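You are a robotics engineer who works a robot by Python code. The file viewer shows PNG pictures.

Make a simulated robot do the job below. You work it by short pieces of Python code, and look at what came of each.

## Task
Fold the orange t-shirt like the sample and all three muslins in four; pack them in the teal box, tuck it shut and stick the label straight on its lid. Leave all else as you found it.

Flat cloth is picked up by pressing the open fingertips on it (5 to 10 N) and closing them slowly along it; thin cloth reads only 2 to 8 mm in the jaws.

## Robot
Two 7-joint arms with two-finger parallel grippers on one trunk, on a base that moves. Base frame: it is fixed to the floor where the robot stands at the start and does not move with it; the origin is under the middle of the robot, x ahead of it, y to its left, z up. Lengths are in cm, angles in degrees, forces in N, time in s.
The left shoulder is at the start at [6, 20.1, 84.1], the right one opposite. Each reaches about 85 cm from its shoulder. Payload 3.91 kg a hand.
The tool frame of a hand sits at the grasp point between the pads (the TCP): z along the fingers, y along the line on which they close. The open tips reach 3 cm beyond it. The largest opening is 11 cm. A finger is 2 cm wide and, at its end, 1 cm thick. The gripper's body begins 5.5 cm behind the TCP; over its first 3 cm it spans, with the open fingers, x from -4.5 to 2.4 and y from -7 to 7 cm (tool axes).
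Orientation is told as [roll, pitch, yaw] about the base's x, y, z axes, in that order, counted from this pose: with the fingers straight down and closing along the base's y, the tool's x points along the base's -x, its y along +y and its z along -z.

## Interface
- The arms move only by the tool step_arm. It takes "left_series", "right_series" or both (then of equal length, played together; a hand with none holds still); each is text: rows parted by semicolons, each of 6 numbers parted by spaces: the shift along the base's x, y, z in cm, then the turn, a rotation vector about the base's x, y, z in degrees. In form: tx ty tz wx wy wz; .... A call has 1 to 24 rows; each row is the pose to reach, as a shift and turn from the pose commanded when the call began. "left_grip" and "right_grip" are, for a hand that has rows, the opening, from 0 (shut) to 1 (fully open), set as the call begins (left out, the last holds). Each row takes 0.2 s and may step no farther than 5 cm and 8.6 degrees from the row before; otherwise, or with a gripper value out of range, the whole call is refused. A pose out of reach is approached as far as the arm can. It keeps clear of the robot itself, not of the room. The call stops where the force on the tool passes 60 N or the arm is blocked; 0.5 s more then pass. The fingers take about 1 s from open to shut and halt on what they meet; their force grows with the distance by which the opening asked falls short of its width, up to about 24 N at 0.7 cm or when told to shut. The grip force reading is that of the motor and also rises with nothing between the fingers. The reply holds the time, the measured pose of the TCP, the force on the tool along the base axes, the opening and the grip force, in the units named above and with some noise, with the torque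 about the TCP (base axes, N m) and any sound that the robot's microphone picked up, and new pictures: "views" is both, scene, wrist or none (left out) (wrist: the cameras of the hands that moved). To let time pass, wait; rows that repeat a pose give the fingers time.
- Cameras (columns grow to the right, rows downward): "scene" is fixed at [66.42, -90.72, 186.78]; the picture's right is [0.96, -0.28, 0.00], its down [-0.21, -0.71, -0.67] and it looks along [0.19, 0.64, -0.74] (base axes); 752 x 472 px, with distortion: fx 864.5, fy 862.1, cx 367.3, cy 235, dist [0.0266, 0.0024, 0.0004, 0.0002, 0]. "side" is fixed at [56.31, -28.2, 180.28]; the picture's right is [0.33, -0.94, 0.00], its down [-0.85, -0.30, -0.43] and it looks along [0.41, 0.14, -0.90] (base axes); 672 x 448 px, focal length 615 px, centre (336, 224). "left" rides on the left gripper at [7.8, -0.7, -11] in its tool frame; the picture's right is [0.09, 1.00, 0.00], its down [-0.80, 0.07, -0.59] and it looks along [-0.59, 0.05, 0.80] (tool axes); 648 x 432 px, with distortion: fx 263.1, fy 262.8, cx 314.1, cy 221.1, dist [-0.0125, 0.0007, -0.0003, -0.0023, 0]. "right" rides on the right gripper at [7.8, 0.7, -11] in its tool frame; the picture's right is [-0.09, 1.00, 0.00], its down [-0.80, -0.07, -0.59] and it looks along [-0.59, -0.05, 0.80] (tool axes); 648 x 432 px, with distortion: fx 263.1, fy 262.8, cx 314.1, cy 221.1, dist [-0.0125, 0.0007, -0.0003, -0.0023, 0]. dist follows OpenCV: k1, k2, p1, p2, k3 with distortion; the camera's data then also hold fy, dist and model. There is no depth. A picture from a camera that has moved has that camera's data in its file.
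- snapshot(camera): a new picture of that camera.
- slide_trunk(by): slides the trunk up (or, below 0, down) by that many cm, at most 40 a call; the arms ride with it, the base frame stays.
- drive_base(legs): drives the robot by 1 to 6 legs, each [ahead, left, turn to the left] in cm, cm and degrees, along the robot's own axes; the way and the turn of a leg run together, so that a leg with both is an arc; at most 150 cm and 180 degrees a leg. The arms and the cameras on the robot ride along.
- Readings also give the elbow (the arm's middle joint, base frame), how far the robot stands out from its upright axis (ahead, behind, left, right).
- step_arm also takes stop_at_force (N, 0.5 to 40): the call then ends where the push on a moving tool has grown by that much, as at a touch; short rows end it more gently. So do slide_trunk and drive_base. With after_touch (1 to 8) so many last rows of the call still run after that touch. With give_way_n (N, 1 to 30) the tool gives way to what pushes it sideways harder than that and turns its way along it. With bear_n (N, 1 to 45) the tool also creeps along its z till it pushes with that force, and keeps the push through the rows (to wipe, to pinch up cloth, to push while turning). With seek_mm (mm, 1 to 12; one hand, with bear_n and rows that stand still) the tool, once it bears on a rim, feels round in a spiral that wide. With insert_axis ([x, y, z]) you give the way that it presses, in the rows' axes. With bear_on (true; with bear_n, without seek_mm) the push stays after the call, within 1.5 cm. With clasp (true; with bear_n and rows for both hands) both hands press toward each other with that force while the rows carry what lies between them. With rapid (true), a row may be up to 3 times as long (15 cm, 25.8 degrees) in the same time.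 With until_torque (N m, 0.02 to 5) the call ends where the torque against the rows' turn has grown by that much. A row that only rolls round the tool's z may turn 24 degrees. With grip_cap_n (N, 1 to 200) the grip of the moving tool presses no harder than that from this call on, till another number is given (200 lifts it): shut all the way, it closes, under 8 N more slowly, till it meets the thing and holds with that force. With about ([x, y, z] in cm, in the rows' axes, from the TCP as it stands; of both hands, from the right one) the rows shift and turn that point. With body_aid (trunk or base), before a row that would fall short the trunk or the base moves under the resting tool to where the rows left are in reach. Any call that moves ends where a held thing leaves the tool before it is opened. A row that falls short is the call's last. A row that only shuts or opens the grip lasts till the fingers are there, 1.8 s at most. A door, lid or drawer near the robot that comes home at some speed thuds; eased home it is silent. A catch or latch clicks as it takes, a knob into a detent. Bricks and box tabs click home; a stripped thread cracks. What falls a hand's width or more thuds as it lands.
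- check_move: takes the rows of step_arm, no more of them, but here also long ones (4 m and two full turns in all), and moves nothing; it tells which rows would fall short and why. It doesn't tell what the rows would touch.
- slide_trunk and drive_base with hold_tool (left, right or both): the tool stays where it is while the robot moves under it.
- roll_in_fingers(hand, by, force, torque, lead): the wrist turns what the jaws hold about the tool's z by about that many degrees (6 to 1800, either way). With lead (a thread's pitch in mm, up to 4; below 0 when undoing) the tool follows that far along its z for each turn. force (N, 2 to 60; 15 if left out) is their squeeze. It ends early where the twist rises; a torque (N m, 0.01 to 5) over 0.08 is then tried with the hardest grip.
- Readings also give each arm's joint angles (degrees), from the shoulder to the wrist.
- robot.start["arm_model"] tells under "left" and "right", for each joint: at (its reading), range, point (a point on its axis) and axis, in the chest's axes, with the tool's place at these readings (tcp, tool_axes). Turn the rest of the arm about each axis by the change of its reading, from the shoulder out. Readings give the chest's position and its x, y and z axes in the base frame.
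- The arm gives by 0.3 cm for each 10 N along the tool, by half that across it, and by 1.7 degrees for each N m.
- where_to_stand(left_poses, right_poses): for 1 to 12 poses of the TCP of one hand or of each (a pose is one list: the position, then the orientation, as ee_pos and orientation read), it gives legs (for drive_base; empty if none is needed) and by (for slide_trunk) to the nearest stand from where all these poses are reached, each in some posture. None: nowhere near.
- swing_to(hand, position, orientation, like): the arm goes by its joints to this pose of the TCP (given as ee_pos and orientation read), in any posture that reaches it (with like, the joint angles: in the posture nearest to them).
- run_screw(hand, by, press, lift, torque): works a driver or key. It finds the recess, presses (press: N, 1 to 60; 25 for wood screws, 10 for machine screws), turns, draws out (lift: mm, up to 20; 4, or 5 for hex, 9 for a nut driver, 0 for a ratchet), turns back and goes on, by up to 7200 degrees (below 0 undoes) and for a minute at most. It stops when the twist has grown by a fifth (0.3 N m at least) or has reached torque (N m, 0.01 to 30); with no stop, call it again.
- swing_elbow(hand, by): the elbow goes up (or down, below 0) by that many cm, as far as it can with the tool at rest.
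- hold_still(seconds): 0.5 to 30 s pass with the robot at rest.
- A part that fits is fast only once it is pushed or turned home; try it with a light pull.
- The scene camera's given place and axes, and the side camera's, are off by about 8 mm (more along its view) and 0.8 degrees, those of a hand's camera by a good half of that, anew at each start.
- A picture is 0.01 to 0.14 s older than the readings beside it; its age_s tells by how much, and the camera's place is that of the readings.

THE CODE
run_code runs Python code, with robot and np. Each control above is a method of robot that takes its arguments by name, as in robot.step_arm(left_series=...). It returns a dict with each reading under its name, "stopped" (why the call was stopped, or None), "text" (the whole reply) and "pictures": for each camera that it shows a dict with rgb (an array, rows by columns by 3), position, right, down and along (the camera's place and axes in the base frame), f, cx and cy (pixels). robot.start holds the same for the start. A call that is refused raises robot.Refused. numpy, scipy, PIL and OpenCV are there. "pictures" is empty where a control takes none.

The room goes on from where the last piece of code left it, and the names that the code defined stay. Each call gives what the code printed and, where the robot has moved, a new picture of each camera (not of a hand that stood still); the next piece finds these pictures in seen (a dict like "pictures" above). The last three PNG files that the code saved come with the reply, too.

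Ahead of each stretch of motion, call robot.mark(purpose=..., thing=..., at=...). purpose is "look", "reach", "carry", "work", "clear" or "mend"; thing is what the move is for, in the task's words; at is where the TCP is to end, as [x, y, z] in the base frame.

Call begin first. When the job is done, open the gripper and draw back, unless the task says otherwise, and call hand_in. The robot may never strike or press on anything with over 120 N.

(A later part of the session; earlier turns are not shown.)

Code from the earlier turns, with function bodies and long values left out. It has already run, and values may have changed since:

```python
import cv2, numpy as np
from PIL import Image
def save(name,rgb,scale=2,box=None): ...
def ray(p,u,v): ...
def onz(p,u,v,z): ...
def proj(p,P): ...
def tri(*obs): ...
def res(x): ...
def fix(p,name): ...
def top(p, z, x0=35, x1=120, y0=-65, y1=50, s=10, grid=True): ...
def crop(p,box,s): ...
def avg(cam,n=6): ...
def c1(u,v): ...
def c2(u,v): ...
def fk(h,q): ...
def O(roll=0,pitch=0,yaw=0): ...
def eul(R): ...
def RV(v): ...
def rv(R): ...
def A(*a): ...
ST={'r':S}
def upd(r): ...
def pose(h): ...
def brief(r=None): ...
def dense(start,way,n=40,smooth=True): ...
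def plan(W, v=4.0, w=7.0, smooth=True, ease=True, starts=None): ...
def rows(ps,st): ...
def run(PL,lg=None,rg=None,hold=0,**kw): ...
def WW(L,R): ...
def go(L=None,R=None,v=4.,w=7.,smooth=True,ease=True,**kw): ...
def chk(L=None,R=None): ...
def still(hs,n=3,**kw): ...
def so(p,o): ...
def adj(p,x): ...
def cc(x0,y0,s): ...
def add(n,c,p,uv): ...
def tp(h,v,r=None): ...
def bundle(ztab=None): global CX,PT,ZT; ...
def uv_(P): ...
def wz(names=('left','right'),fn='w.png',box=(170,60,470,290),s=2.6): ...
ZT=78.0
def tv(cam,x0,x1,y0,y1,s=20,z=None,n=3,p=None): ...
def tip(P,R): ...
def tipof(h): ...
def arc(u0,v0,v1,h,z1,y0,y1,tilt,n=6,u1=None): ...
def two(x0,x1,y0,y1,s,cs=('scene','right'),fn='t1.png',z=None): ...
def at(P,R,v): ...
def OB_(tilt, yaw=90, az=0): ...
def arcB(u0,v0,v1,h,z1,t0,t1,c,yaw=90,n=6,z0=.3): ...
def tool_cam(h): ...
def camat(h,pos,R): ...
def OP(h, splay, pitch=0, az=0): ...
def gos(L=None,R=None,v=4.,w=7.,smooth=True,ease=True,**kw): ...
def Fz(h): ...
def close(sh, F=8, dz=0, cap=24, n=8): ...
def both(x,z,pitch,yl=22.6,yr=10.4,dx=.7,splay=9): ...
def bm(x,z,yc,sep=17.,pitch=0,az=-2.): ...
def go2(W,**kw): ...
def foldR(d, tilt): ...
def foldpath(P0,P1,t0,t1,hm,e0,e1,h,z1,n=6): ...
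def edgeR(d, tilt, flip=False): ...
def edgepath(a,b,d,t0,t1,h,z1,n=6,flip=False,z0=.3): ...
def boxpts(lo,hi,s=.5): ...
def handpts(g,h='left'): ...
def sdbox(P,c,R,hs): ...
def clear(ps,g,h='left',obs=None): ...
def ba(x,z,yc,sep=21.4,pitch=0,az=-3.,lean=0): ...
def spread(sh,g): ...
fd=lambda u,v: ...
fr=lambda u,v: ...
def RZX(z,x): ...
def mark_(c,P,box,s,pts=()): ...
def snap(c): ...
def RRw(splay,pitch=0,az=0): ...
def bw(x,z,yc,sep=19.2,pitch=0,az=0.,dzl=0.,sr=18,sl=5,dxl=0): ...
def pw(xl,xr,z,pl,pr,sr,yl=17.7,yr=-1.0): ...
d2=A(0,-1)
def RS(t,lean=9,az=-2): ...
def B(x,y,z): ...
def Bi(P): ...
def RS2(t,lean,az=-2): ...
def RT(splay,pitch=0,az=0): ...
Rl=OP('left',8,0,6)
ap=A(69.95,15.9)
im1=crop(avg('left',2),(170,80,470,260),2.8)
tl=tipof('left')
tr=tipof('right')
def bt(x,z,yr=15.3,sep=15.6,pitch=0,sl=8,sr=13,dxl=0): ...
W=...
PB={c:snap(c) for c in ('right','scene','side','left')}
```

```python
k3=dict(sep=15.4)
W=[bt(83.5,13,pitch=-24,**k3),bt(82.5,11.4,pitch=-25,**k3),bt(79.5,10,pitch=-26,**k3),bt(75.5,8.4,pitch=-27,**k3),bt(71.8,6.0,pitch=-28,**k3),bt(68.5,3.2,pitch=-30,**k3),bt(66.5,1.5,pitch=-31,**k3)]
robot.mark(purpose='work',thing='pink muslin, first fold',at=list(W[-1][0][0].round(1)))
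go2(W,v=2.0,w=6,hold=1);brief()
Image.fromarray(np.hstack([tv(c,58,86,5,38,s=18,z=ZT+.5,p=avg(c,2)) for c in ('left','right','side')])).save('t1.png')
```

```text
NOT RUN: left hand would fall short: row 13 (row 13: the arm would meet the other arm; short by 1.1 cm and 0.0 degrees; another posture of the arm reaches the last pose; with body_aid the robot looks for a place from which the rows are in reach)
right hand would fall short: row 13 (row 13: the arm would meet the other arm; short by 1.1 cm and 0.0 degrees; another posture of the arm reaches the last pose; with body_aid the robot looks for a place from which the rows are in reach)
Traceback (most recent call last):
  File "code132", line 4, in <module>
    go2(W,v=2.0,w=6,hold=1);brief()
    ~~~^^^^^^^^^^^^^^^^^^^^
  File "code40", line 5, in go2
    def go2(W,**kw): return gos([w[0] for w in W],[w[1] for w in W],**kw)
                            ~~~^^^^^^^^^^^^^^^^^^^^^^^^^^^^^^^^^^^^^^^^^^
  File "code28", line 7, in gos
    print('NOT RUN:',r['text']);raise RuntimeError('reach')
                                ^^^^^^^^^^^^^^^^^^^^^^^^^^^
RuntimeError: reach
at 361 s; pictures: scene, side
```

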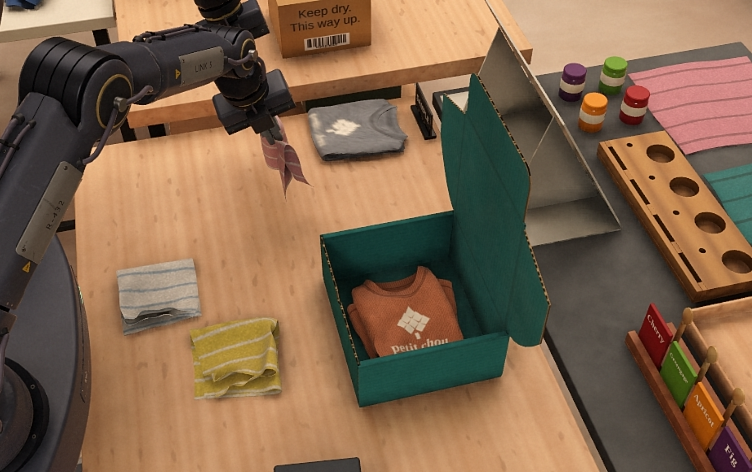

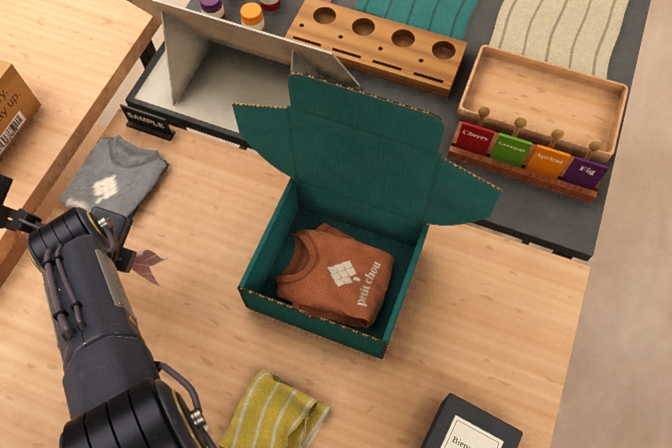

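```python
k3=dict(sep=15.4,sr=19,sl=11)
W=[bt(84,13,pitch=-22,**k3),bt(83.3,11.4,pitch=-23,**k3),bt(80.5,10,pitch=-24,**k3),bt(77,8.4,pitch=-25,**k3),bt(73.5,6.0,pitch=-27,**k3),bt(70.3,3.2,pitch=-29,**k3),bt(68.3,1.5,pitch=-30,**k3)]
robot.mark(purpose='work',thing='pink muslin, first fold',at=list(W[-1][0][0].round(1)))
go2(W,v=2.0,w=6,hold=1);brief()
Image.fromarray(np.hstack([tv(c,58,86,5,38,s=18,z=ZT+.5,p=avg(c,2)) for c in ('left','right','scene')])).save('t1.png')
```

```text
t 364.7 stopped: None
  l [66.87, 31.26, 81.98] [30.2, -9.5, -95.4] F [-0.6, -1.1, 0.0] gap 0.2 gf 23.6 elb [38.0, 37.3, 124.4]
  r [66.94, 14.32, 81.9] [31.3, 16.4, -80.2] F [0.2, -0.1, -0.2] gap 0.2 gf 23.8 elb [42.4, -3.4, 124.1]
  > left joints allow a turn about the tool's z of: [30.0, 0.0]
  > right joints allow a turn about the tool's z of: [0.0, -360.0]
at 365 s; pictures: scene, right, left, side, t1.png
```

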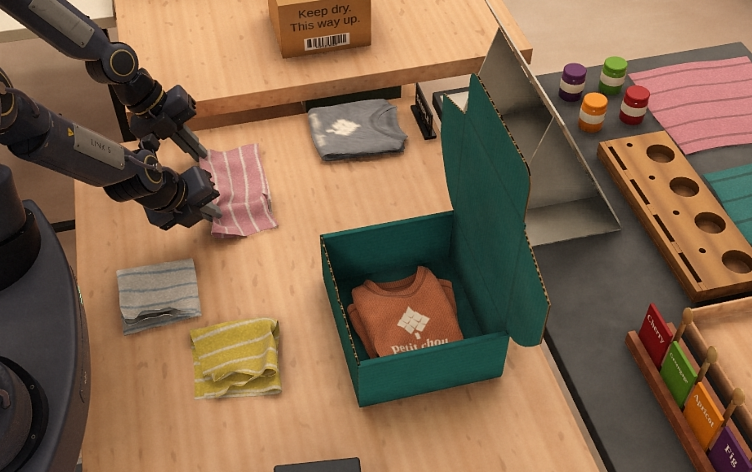

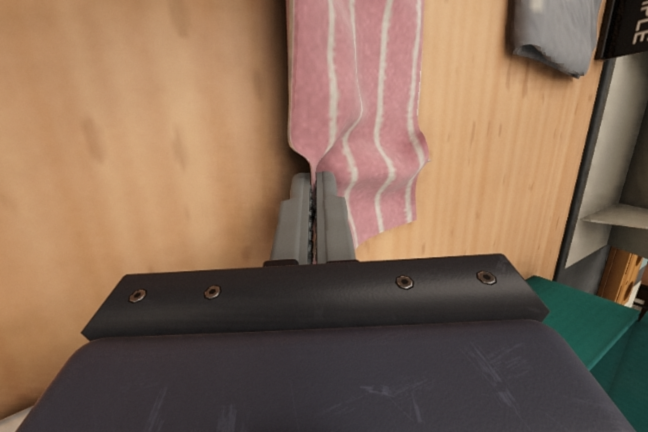

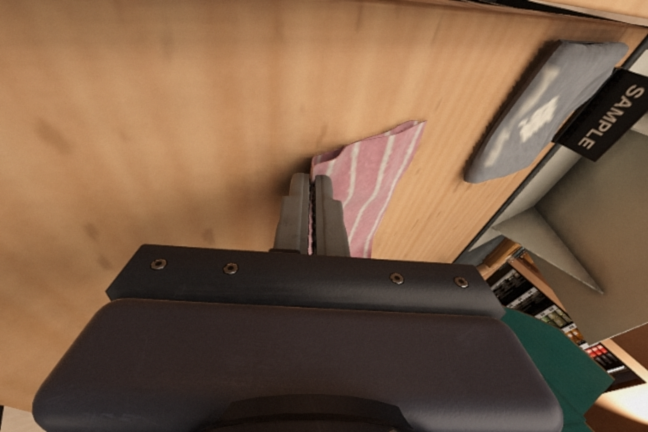

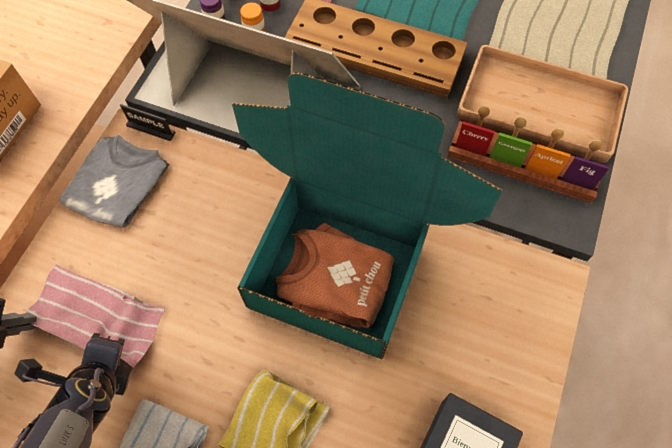

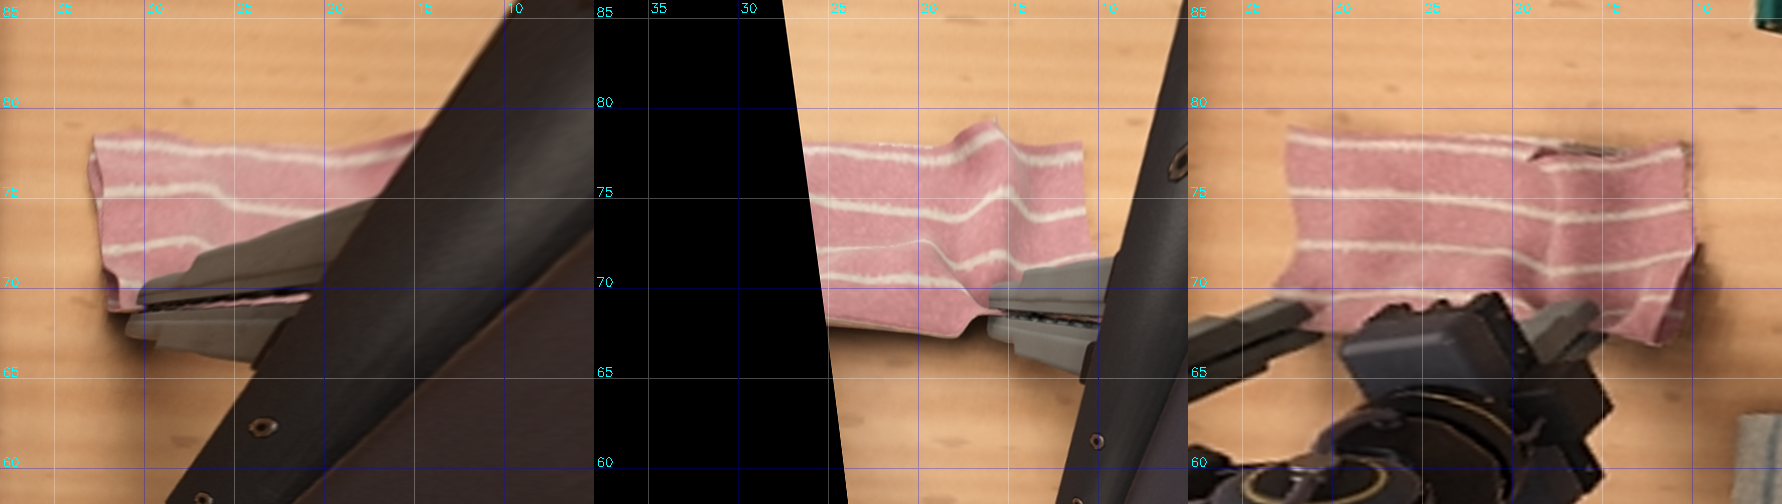

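```python
pL,RL=pose('left');pR,RR=pose('right')
upL=RL[:,1]*np.sign(RL[2,1]);upR=RR[:,1]*np.sign(RR[2,1])
robot.mark(purpose='clear',thing='pink muslin',at=[72.3,31,91])
run({'left':[(pL+upL*.9*f,RL) for f in(.2,.7,1)],'right':[(pR+upR*.9*f,RR) for f in(.2,.7,1)]},lg=2.2,rg=2.2,grip_cap_n=200)
pL=pL+upL*.9;pR=pR+upR*.9
L=[(pL+A(-1.6,.3,.6),RL),(pL+A(-3.2,.8,2.4),RL),(pL+A(-1,1.5,7),RV((0,15,0))@RL),tip((70.5,32,ZT+10),O(yaw=-60)),tip((72.3,31.5,ZT+10),edgeR(d2,3))]
R=[(pR+A(-1.6,-.5,.6),RR),(pR+A(-3.2,-1.5,2.4),RR),(pR+A(-1,-7,8),RV((0,15,0))@RR),tip((68,-8,ZT+15),O(yaw=-55)),tip((69,-22,ZT+16),edgeR(d2,3))]
gos(L=L,R=R,v=3.4,w=7.5);brief()
two(62,84,6,38,24,cs=('scene','left'))
```

```text
t 370.8 stopped: None
  l [72.36, 31.61, 90.94] [-2.9, -0.1, -0.1] F [-0.5, -0.5, -0.3] gap 2.2 gf 0.2 elb [55.9, 21.7, 135.9]
  r [69.02, -21.81, 96.95] [-3.0, 0.1, 0.0] F [0.3, -0.2, -0.1] gap 2.2 gf 0.1 elb [55.7, -35.3, 141.9]
  > left joints allow a turn about the tool's z of: [170.0, -250.0]
  > right joints allow a turn about the tool's z of: [200.0, -250.0]
at 371 s; pictures: scene, right, left, side, t1.png
```

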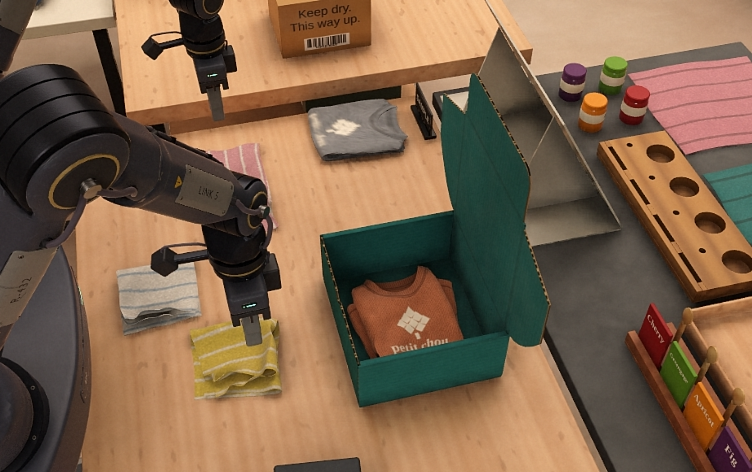

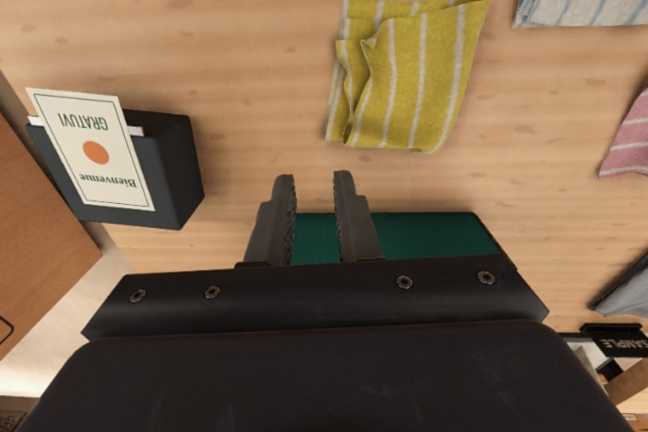

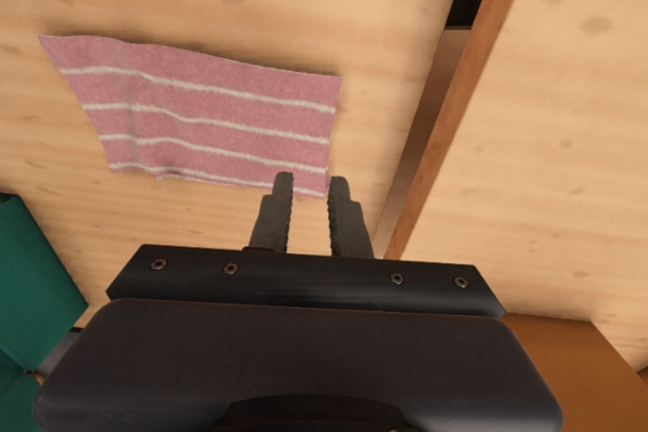

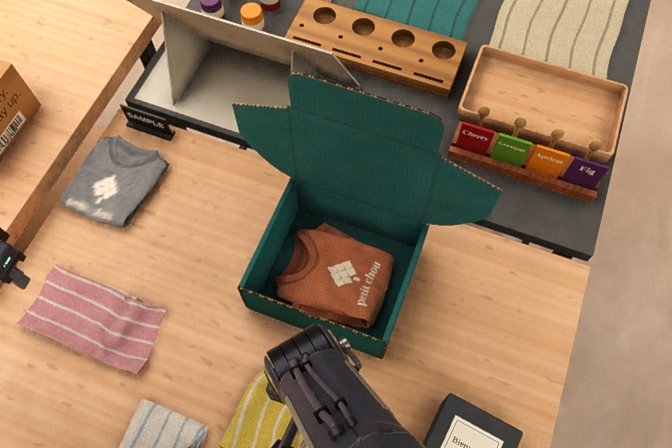

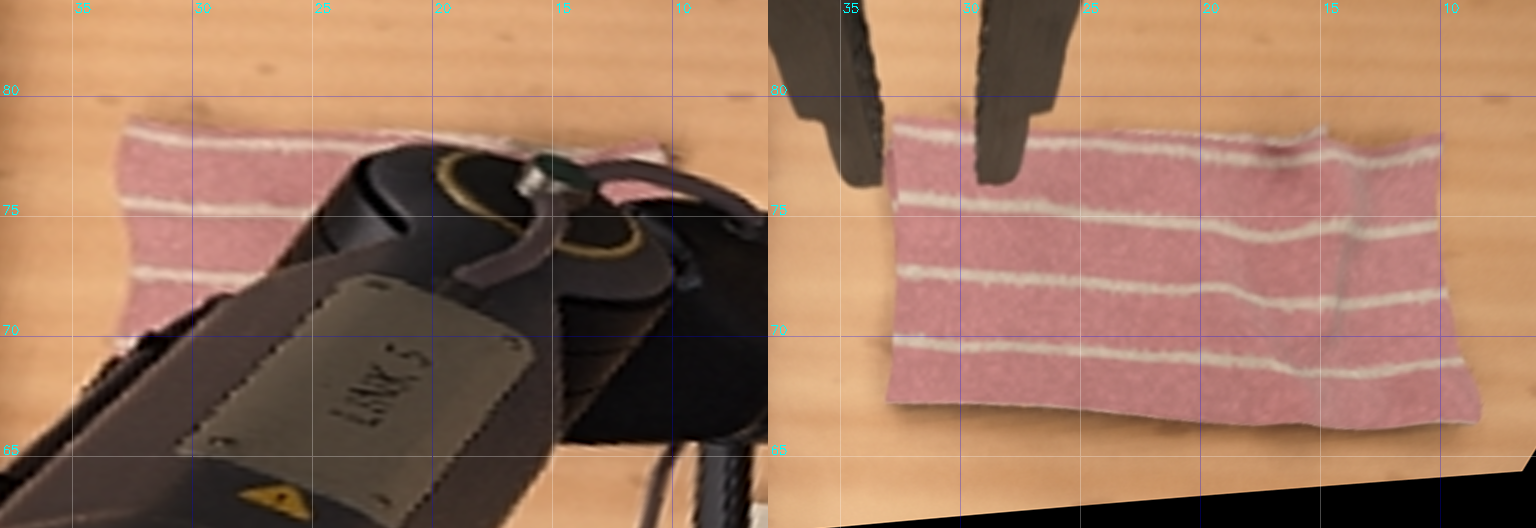

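```python
def fold2(P0,P1,name,g=4.2):
    d=(P1-P0)/np.linalg.norm(P1-P0);a=P0+d*(g/2-.5);Re=edgeR(d,3)
    robot.mark(purpose='reach',thing=name+', left edge',at=[a[0],a[1],ZT+3])
    gos(L=[tip((*a,ZT+2),Re),tip((*a,ZT+.6),Re)],lg=g,v=3.5)
    go(L=[tip((*a,ZT+.1),Re)],hold=1);print(Fz('left'))
    close({'left':d*1.8},F=6.5);brief()
    return d
P0=A(73.0,32.8);P1=A(72.3,9.6)
d4=fold2(P0,P1,'pink muslin')
robot.mark(purpose='work',thing='pink muslin, second fold',at=[72.4,11.5,81.8])
pth=edgepath(tipof('left')[:2],P1-d4*4.0,d4,3,-44,6.6,1.6)
if ST['r']['left_finger_gap']>.15:
    gos(L=pth[:3],v=3,grip_cap_n=200);brief()
Image.fromarray(crop(avg('left',2),(100,20,460,250),3.6)).save('a.png')
```

```text
2.6
t 374.3 stopped: None
  l [73.04, 29.61, 81.16] [-2.8, -0.4, -2.0] F [0.0, 0.9, 4.8] gap 0.27 gf 23.9 elb [60.3, 23.0, 129.4]
  r [68.96, -21.86, 96.97] [-3.0, 0.1, -0.1] F [0.3, -0.1, -0.4] gap 2.2 gf 0.0 elb [55.7, -35.3, 141.9]
  > left joints allow a turn about the tool's z of: [180.0, -250.0]
t 376.5 stopped: None
  l [72.68, 20.41, 88.07] [20.1, 0.2, -1.5] F [-0.6, 0.1, 0.1] gap 0.27 gf 23.8 elb [62.5, 2.4, 135.0]
  r [68.96, -21.91, 96.97] [-3.0, 0.1, -0.1] F [0.1, -0.2, -0.5] gap 2.2 gf 0.1 elb [55.6, -35.3, 141.9]
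  > left joints allow a turn about the tool's z of: [220.0, -230.0]
at 377 s; pictures: scene, left, side, a.png
```

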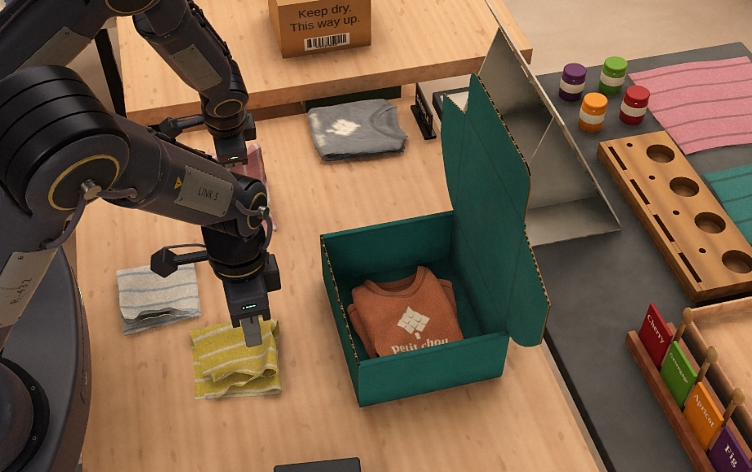

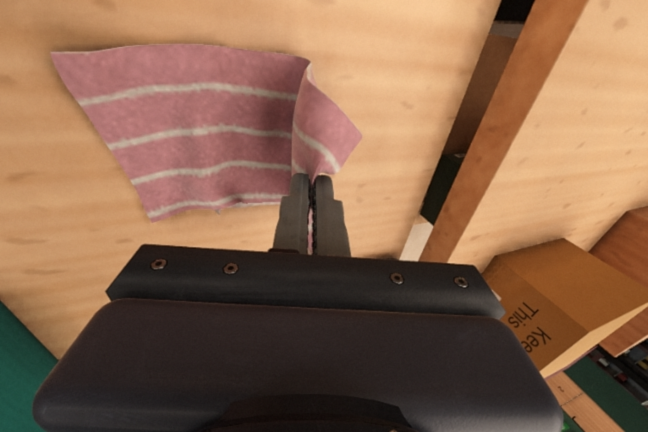

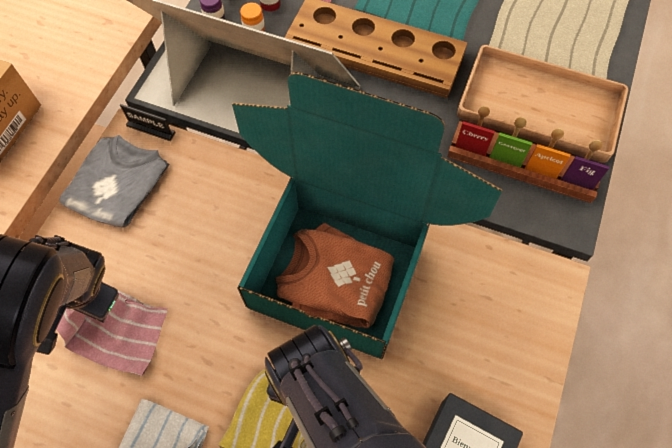

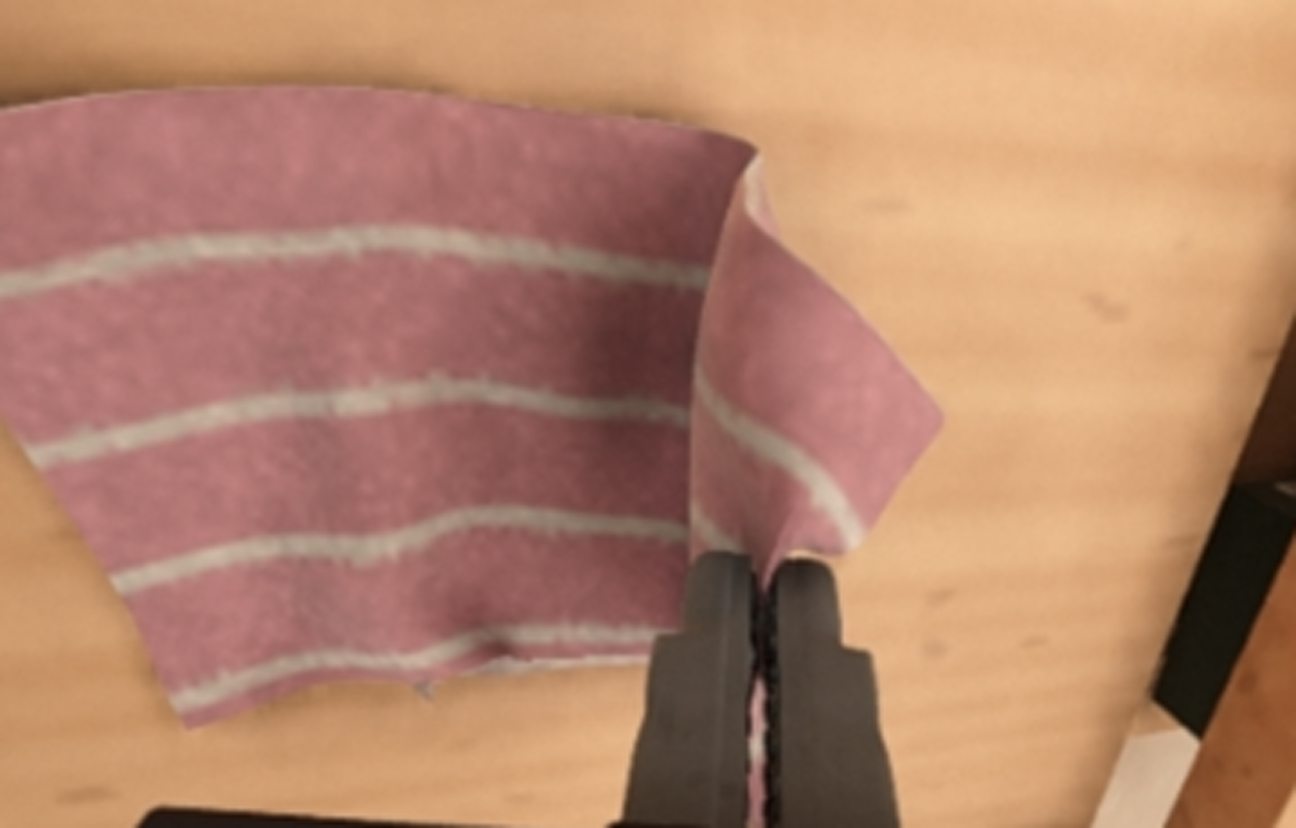

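```python
gos(L=pth[3:],v=2.6)
im1=crop(avg('left',2),(180,40,480,250),3)
pL,RL=pose('left');upL=RL[:,1]*np.sign(RL[2,1])
robot.mark(purpose='clear',thing='pink muslin',at=[72.1,5.5,86])
run({'left':[(pL+upL*1.5*f,RL) for f in(.2,.7,1,1)]},lg=3.4);brief()
Image.fromarray(np.hstack([im1,crop(avg('left',2),(180,40,480,250),3)])).save('a.png');print(tipof('left'))
```

```text
t 380.4 stopped: None
  l [72.32, 12.56, 82.8] [44.3, 0.1, -1.7] F [-0.9, 0.7, 0.9] gap 3.36 gf 0.0 elb [62.5, -12.6, 125.4]
  r [68.96, -21.96, 96.97] [-2.9, 0.1, -0.1] F [0.2, 0.0, -0.2] gap 2.2 gf 0.0 elb [55.6, -35.3, 141.9]
  > left joints allow a turn about the tool's z of: [250.0, -20.0]
[72.38 14.65 80.65]
at 381 s; pictures: scene, left, side, a.png
```

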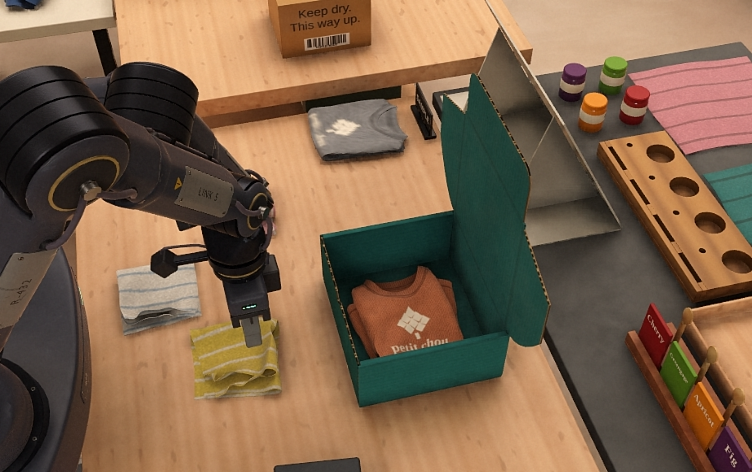

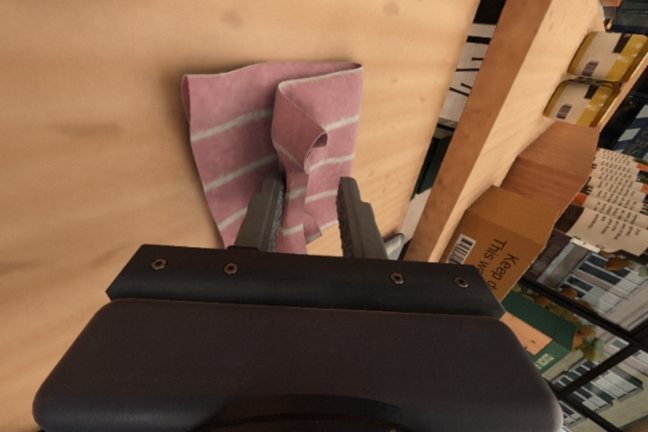

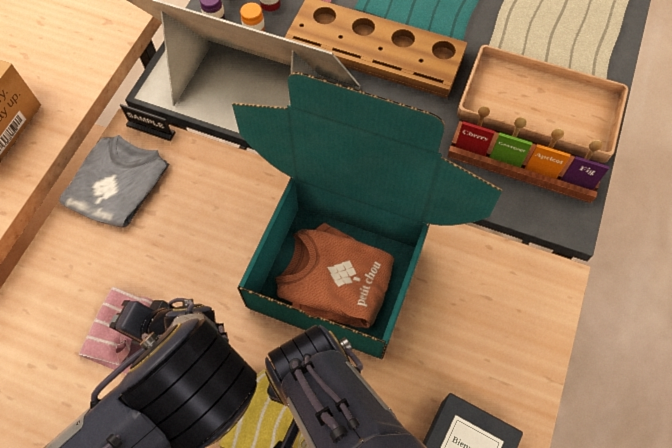

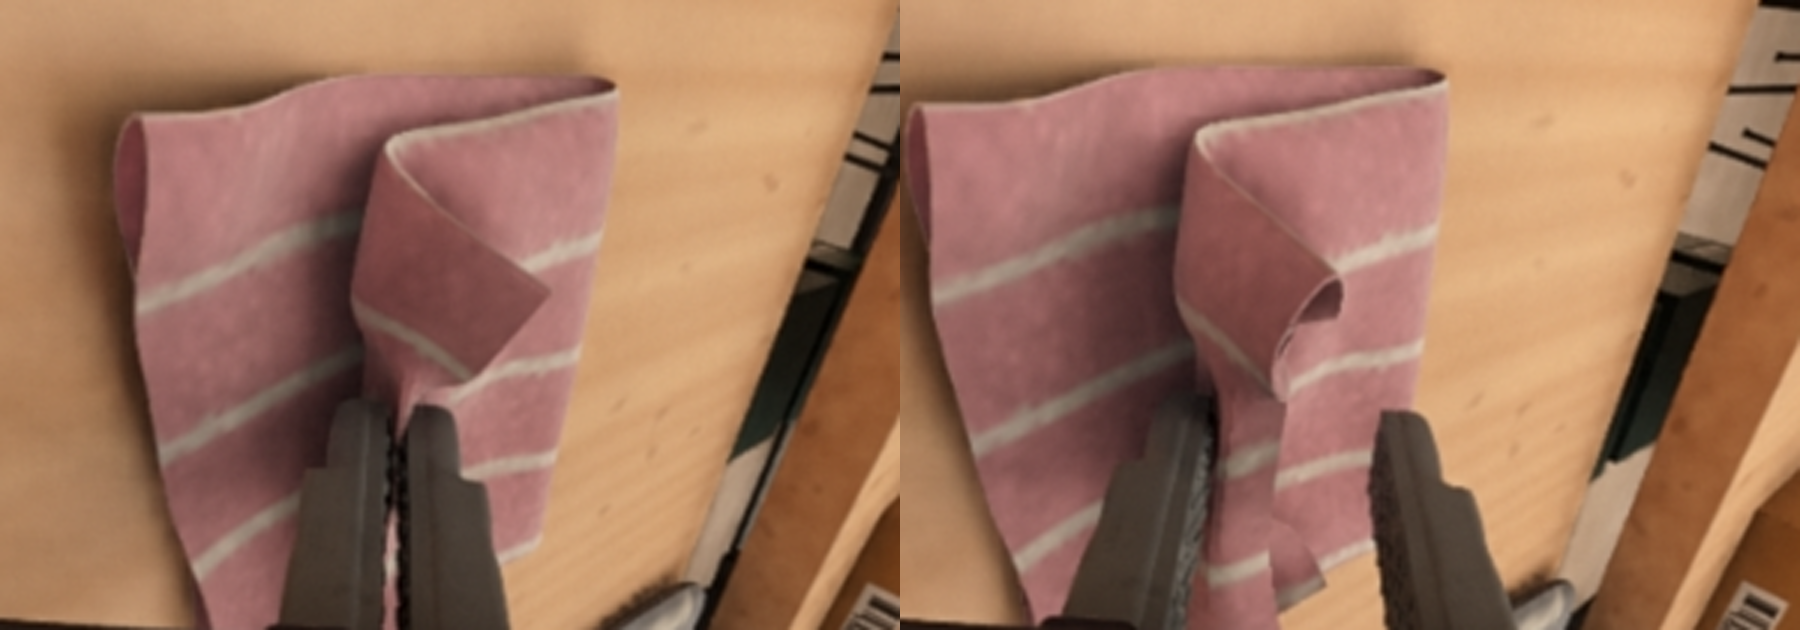

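```python
X_,y0=72.35,14.65
gos(L=[tip((X_,y0-.2,ZT+2.15),edgeR(d4,-25)),tip((X_-.1,y0-2.6,ZT+1.75),edgeR(d4,-9)),tip((X_-.2,y0-5.9,ZT+1.6),edgeR(d4,-3)),tip((X_-.3,y0-8.2,ZT+2.0),edgeR(d4,0)),tip((X_-.3,y0-8.4,ZT+5),edgeR(d4,0)),tip((X_,17,ZT+10),edgeR(d4,2))],v=2.4,w=7);brief()
two(62,84,3,29,28,cs=('scene','left'))
```

```text
t 384.0 stopped: None
  l [72.38, 17.18, 90.88] [-2.1, -0.1, -1.9] F [-0.8, -0.8, -0.1] gap 3.36 gf 0.0 elb [55.4, 19.7, 137.8]
  r [68.97, -21.87, 96.97] [-3.0, 0.1, -0.1] F [0.0, -0.3, -0.3] gap 2.2 gf 0.1 elb [55.6, -35.3, 141.9]
  > left joints allow a turn about the tool's z of: [200.0, -240.0]
at 384 s; pictures: scene, left, side, t1.png
```

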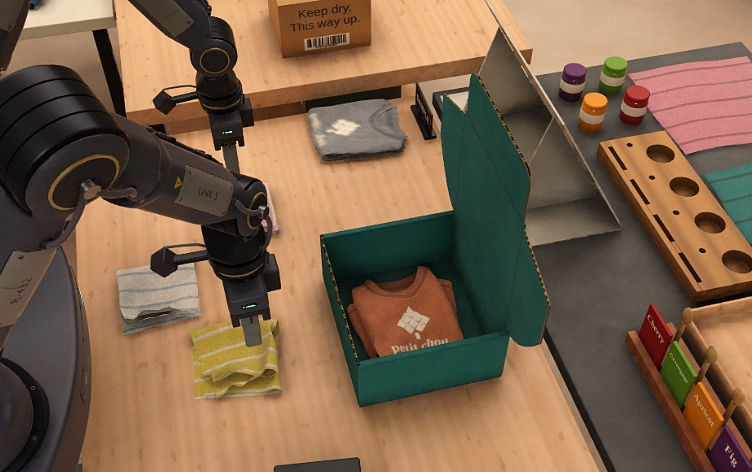

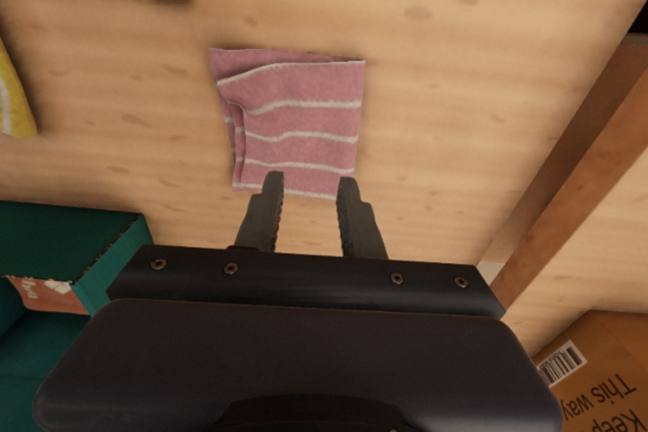

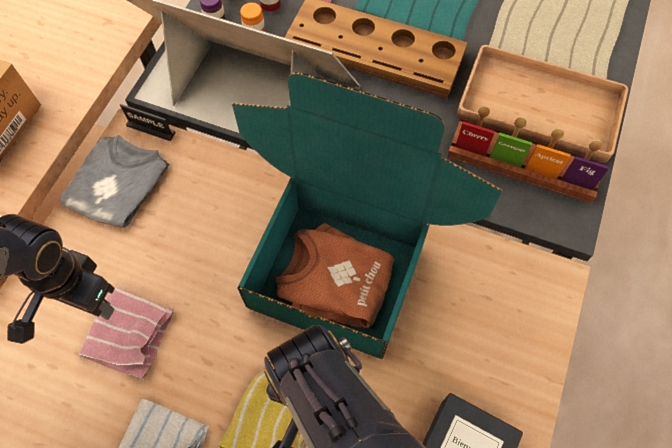

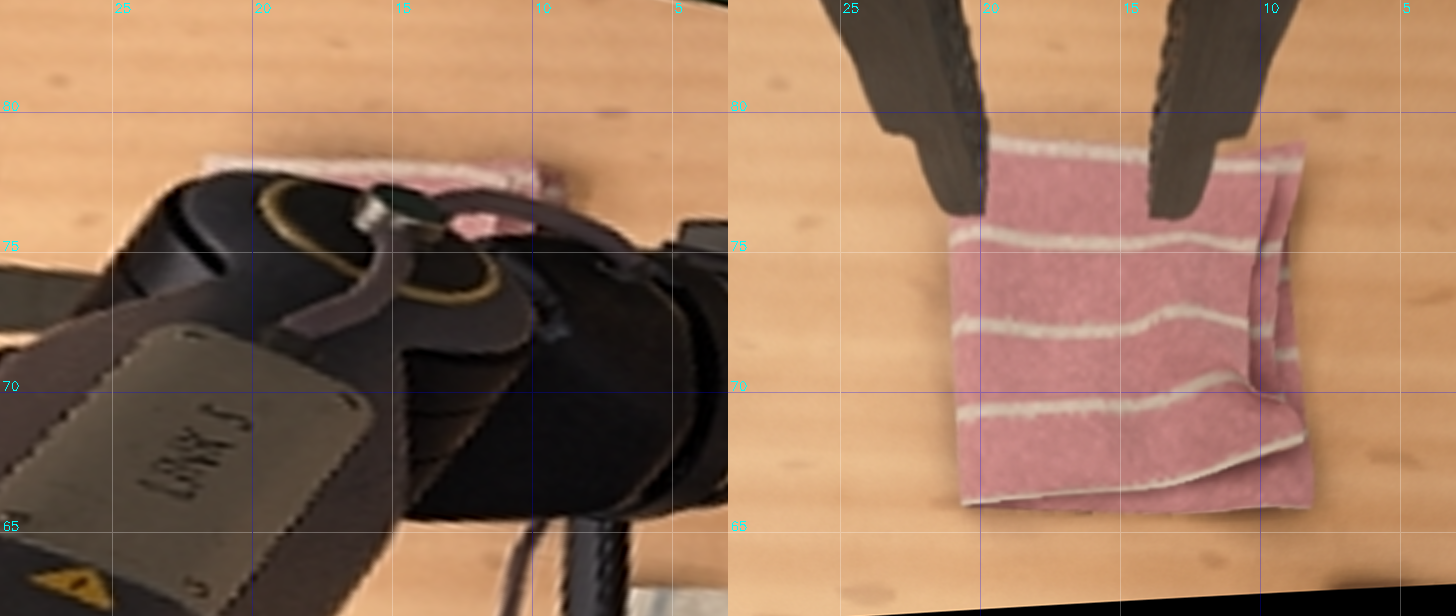

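```python
def scoop(h,E,d,flip,name,g=5.8,tilt=2,out=.6):
    d=d/np.linalg.norm(d);a=E+d*(g/2-out);Re=edgeR(d,tilt,flip);K='L' if h=='left' else 'R'
    robot.mark(purpose='reach',thing=name,at=[a[0],a[1],ZT+3])
    gos(**{K:[tip((*a,ZT+3),Re),tip((*a,ZT+.8),Re)],K.lower()+'g':g},v=3.5)
    go(**{K:[tip((*a,ZT+.22),Re)]},hold=1);print('press',Fz(h))
    if Fz(h)<2.5: go(**{K:[tip((*a,ZT+.08),Re)]},hold=1);print('press',Fz(h))
    im1=crop(avg(h,2),(130,0,500,260),2.4)
    close({h:d*(g/2-.4)},F=7,n=10);brief()
    Image.fromarray(np.hstack([im1,crop(avg(h,2),(130,0,500,260),2.4)])).save('a.png')
    return Re,d
Re,d5=scoop('left',A(70.8,20.9),A(.05,-1),False,'pink muslin')
robot.mark(purpose='carry',thing='pink muslin',at=[92.6,-13.5,85])
t0=tipof('left')
gos(L=[tip(t0+A(0,-.4,3),Re)],v=2,hold=2,grip_cap_n=200);brief()
```

```text
press 0.0
press 3.1
t 388.4 stopped: None
  l [71.11, 16.16, 81.2] [-1.5, -0.2, 2.9] F [-0.9, 0.5, 8.1] gap 0.41 gf 24.0 elb [61.8, 18.3, 131.6]
  r [68.95, -21.9, 96.97] [-3.0, 0.1, -0.1] F [0.1, -0.2, -0.3] gap 2.2 gf 0.0 elb [55.7, -35.3, 141.9]
  > left joints allow a turn about the tool's z of: [210.0, -250.0]
t 389.5 stopped: None
  l [71.03, 15.76, 83.91] [-2.0, 0.1, 2.9] F [-0.6, -0.5, -0.3] gap 0.41 gf 24.5 elb [59.9, 19.01, 133.7]
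  r [68.97, -21.88, 96.98] [-3.0, 0.1, -0.1] F [0.2, -0.2, -0.2] gap 2.2 gf 0.0 elb [55.7, -35.3, 141.9]
  > left joints allow a turn about the tool's z of: [210.0, -240.0]
at 390 s; pictures: scene, left, side, a.png
```

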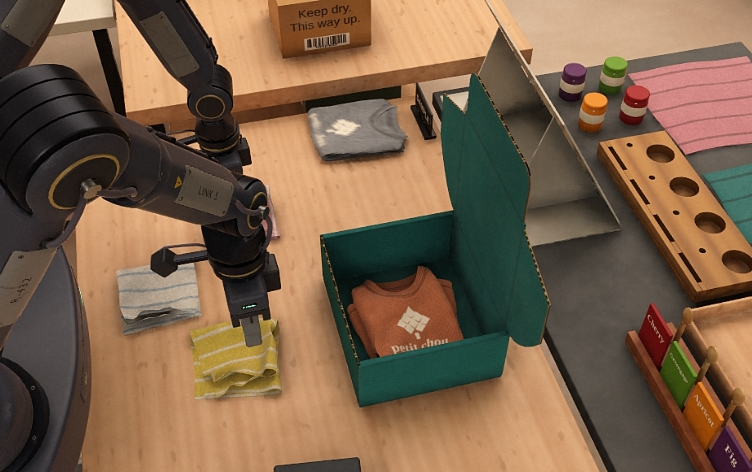

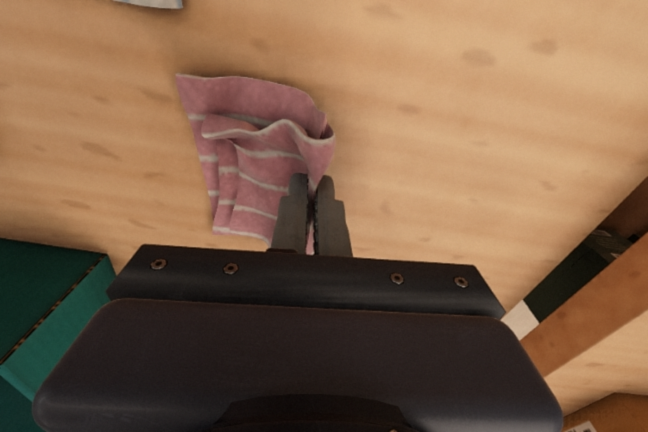

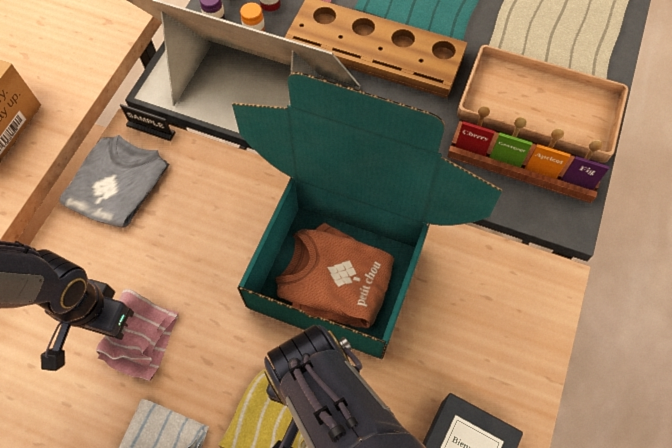

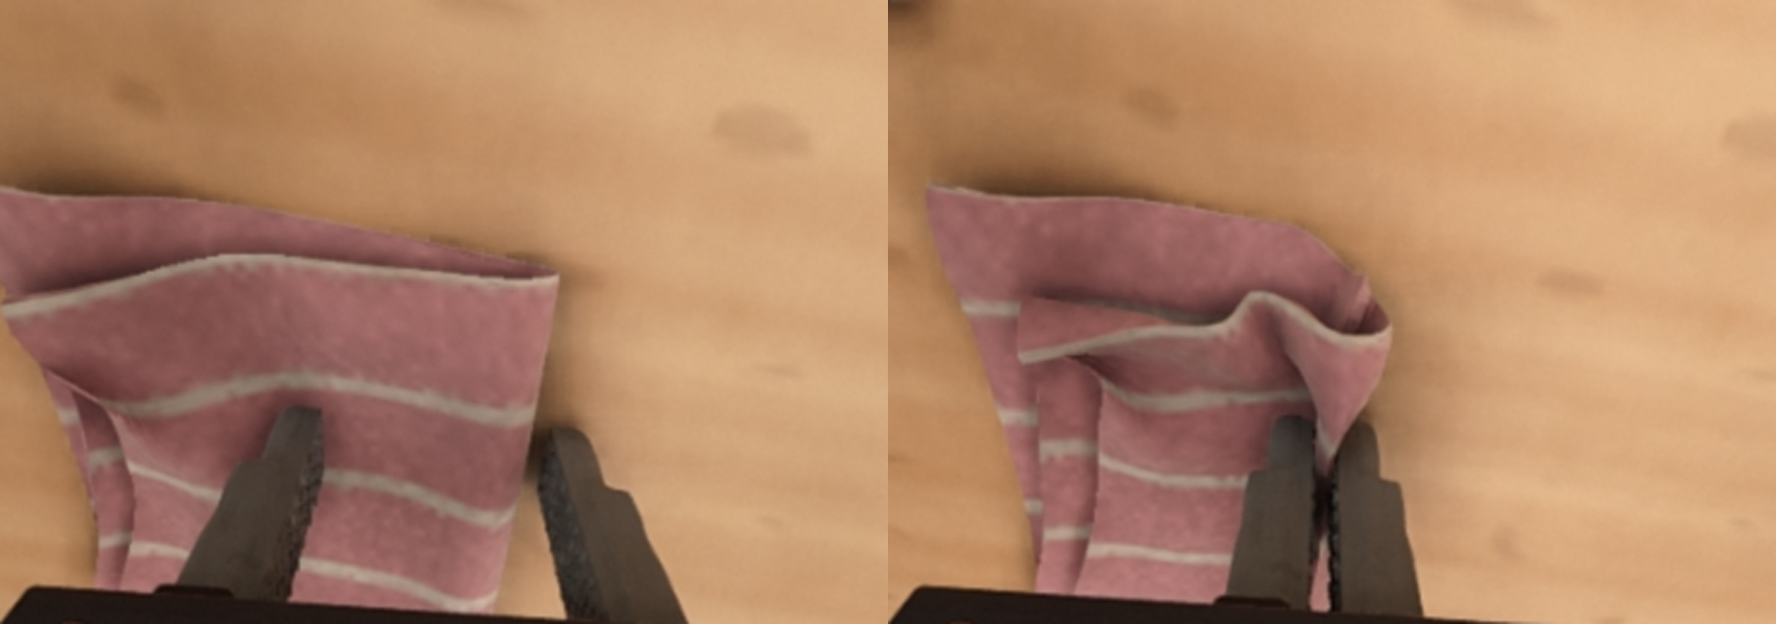

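```python
pR,RR=pose('right')
L=[tip((71.3,14,ZT+9),Re),tip((75,10,ZT+20),RS2(-5,2,1)),tip((85,-6,ZT+24),RS2(-10,4,-1)),tip((91.5,-19,ZT+21),RS2(-15,5)),tip((91.6,-22.5,ZT+15),RS2(-20,5))]
R=[(pR+(A(65,-40,103)-pR)*f,RR) for f in(.25,.6,.9,1,1)]
gos(L=L,R=R,v=3,w=6,hold=2);brief()
PB={c:snap(c) for c in ('scene','side','left')}
Image.fromarray(np.hstack([crop(PB['left'],(160,20,420,260),3),crop(PB['scene'],(330,220,490,380),4.5)])).save('a.png')
```

```text
t 395.2 stopped: None
  l [91.37, -21.52, 95.74] [-20.0, -5.1, -2.0] F [-0.6, -1.2, -0.6] gap 0.41 gf 23.7 elb [66.4, 1.7, 128.4]
  r [65.03, -39.92, 103.0] [-2.9, 0.1, 0.0] F [0.5, -0.4, -0.4] gap 2.2 gf 0.1 elb [43.8, -45.7, 145.6]
  > left joints allow a turn about the tool's z of: [210.0, -170.0]
  > right joints allow a turn about the tool's z of: [240.0, -200.0]
at 395 s; pictures: scene, right, left, side, a.png
```

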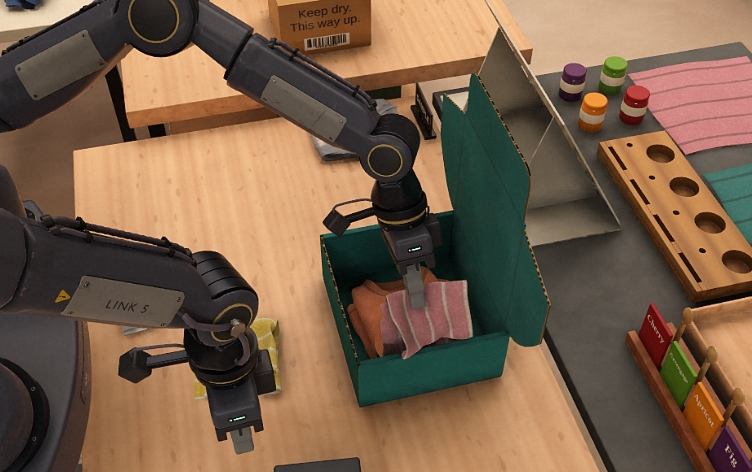

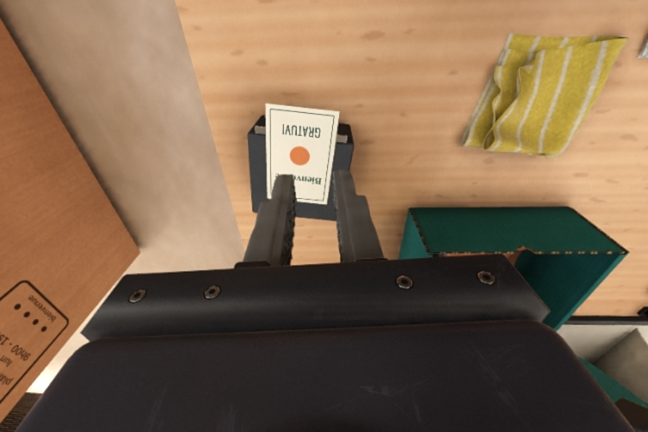

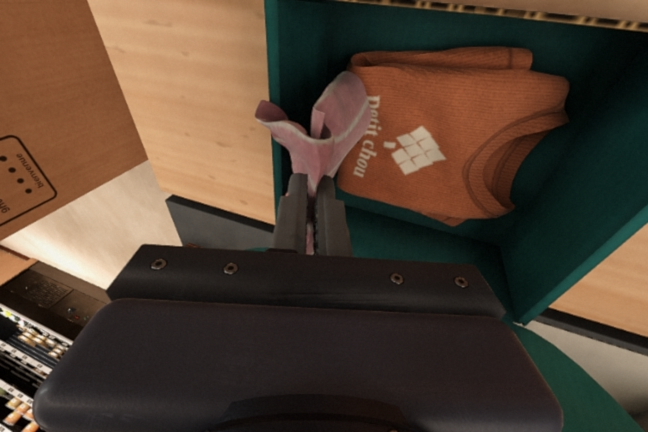

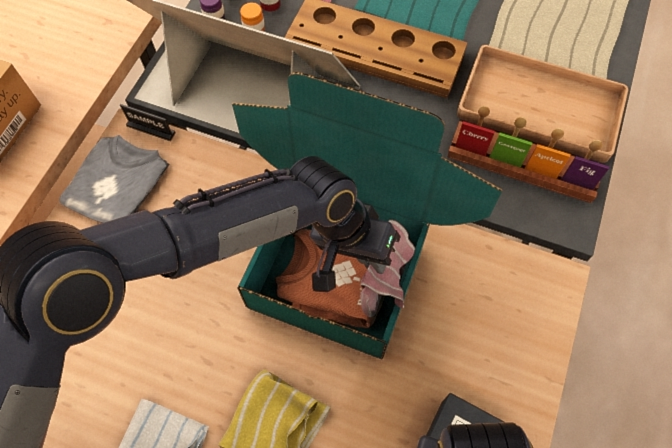

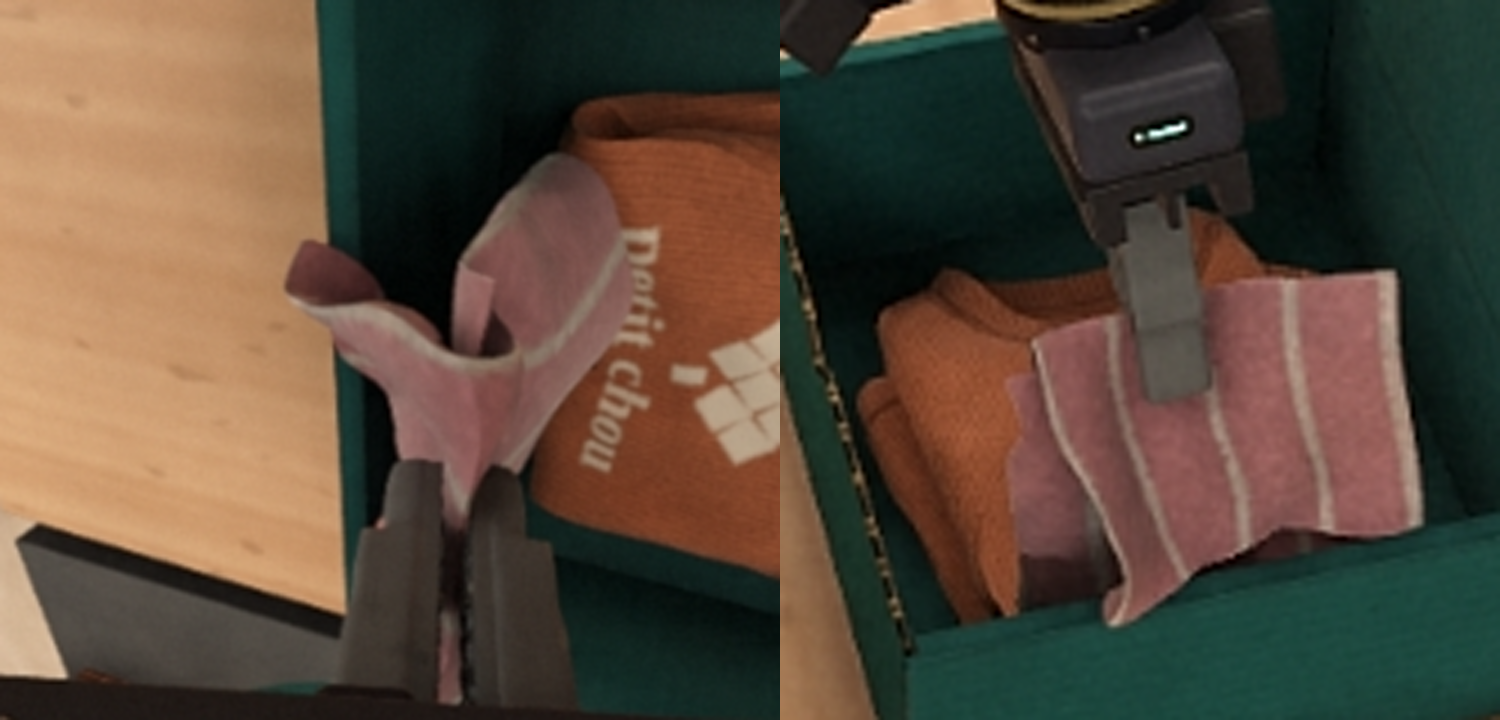

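```python
print(tri((PB['left'],346,72),(PB['scene'],383.5,344)))
print(tri((PB['left'],260,103),(PB['scene'],404,358)))
print(tipof('left'))
Image.fromarray(crop(PB['side'],(340,205,440,330),7)).save('a.png')
```

```text
(array([ 86.63, -22.8 ,  85.26]), [0.26, 0.26])
(array([ 88.21, -28.11,  88.78]), [0.05, 0.05])
[ 91.58 -22.55  92.93]
at 395 s; pictures: a.png
```

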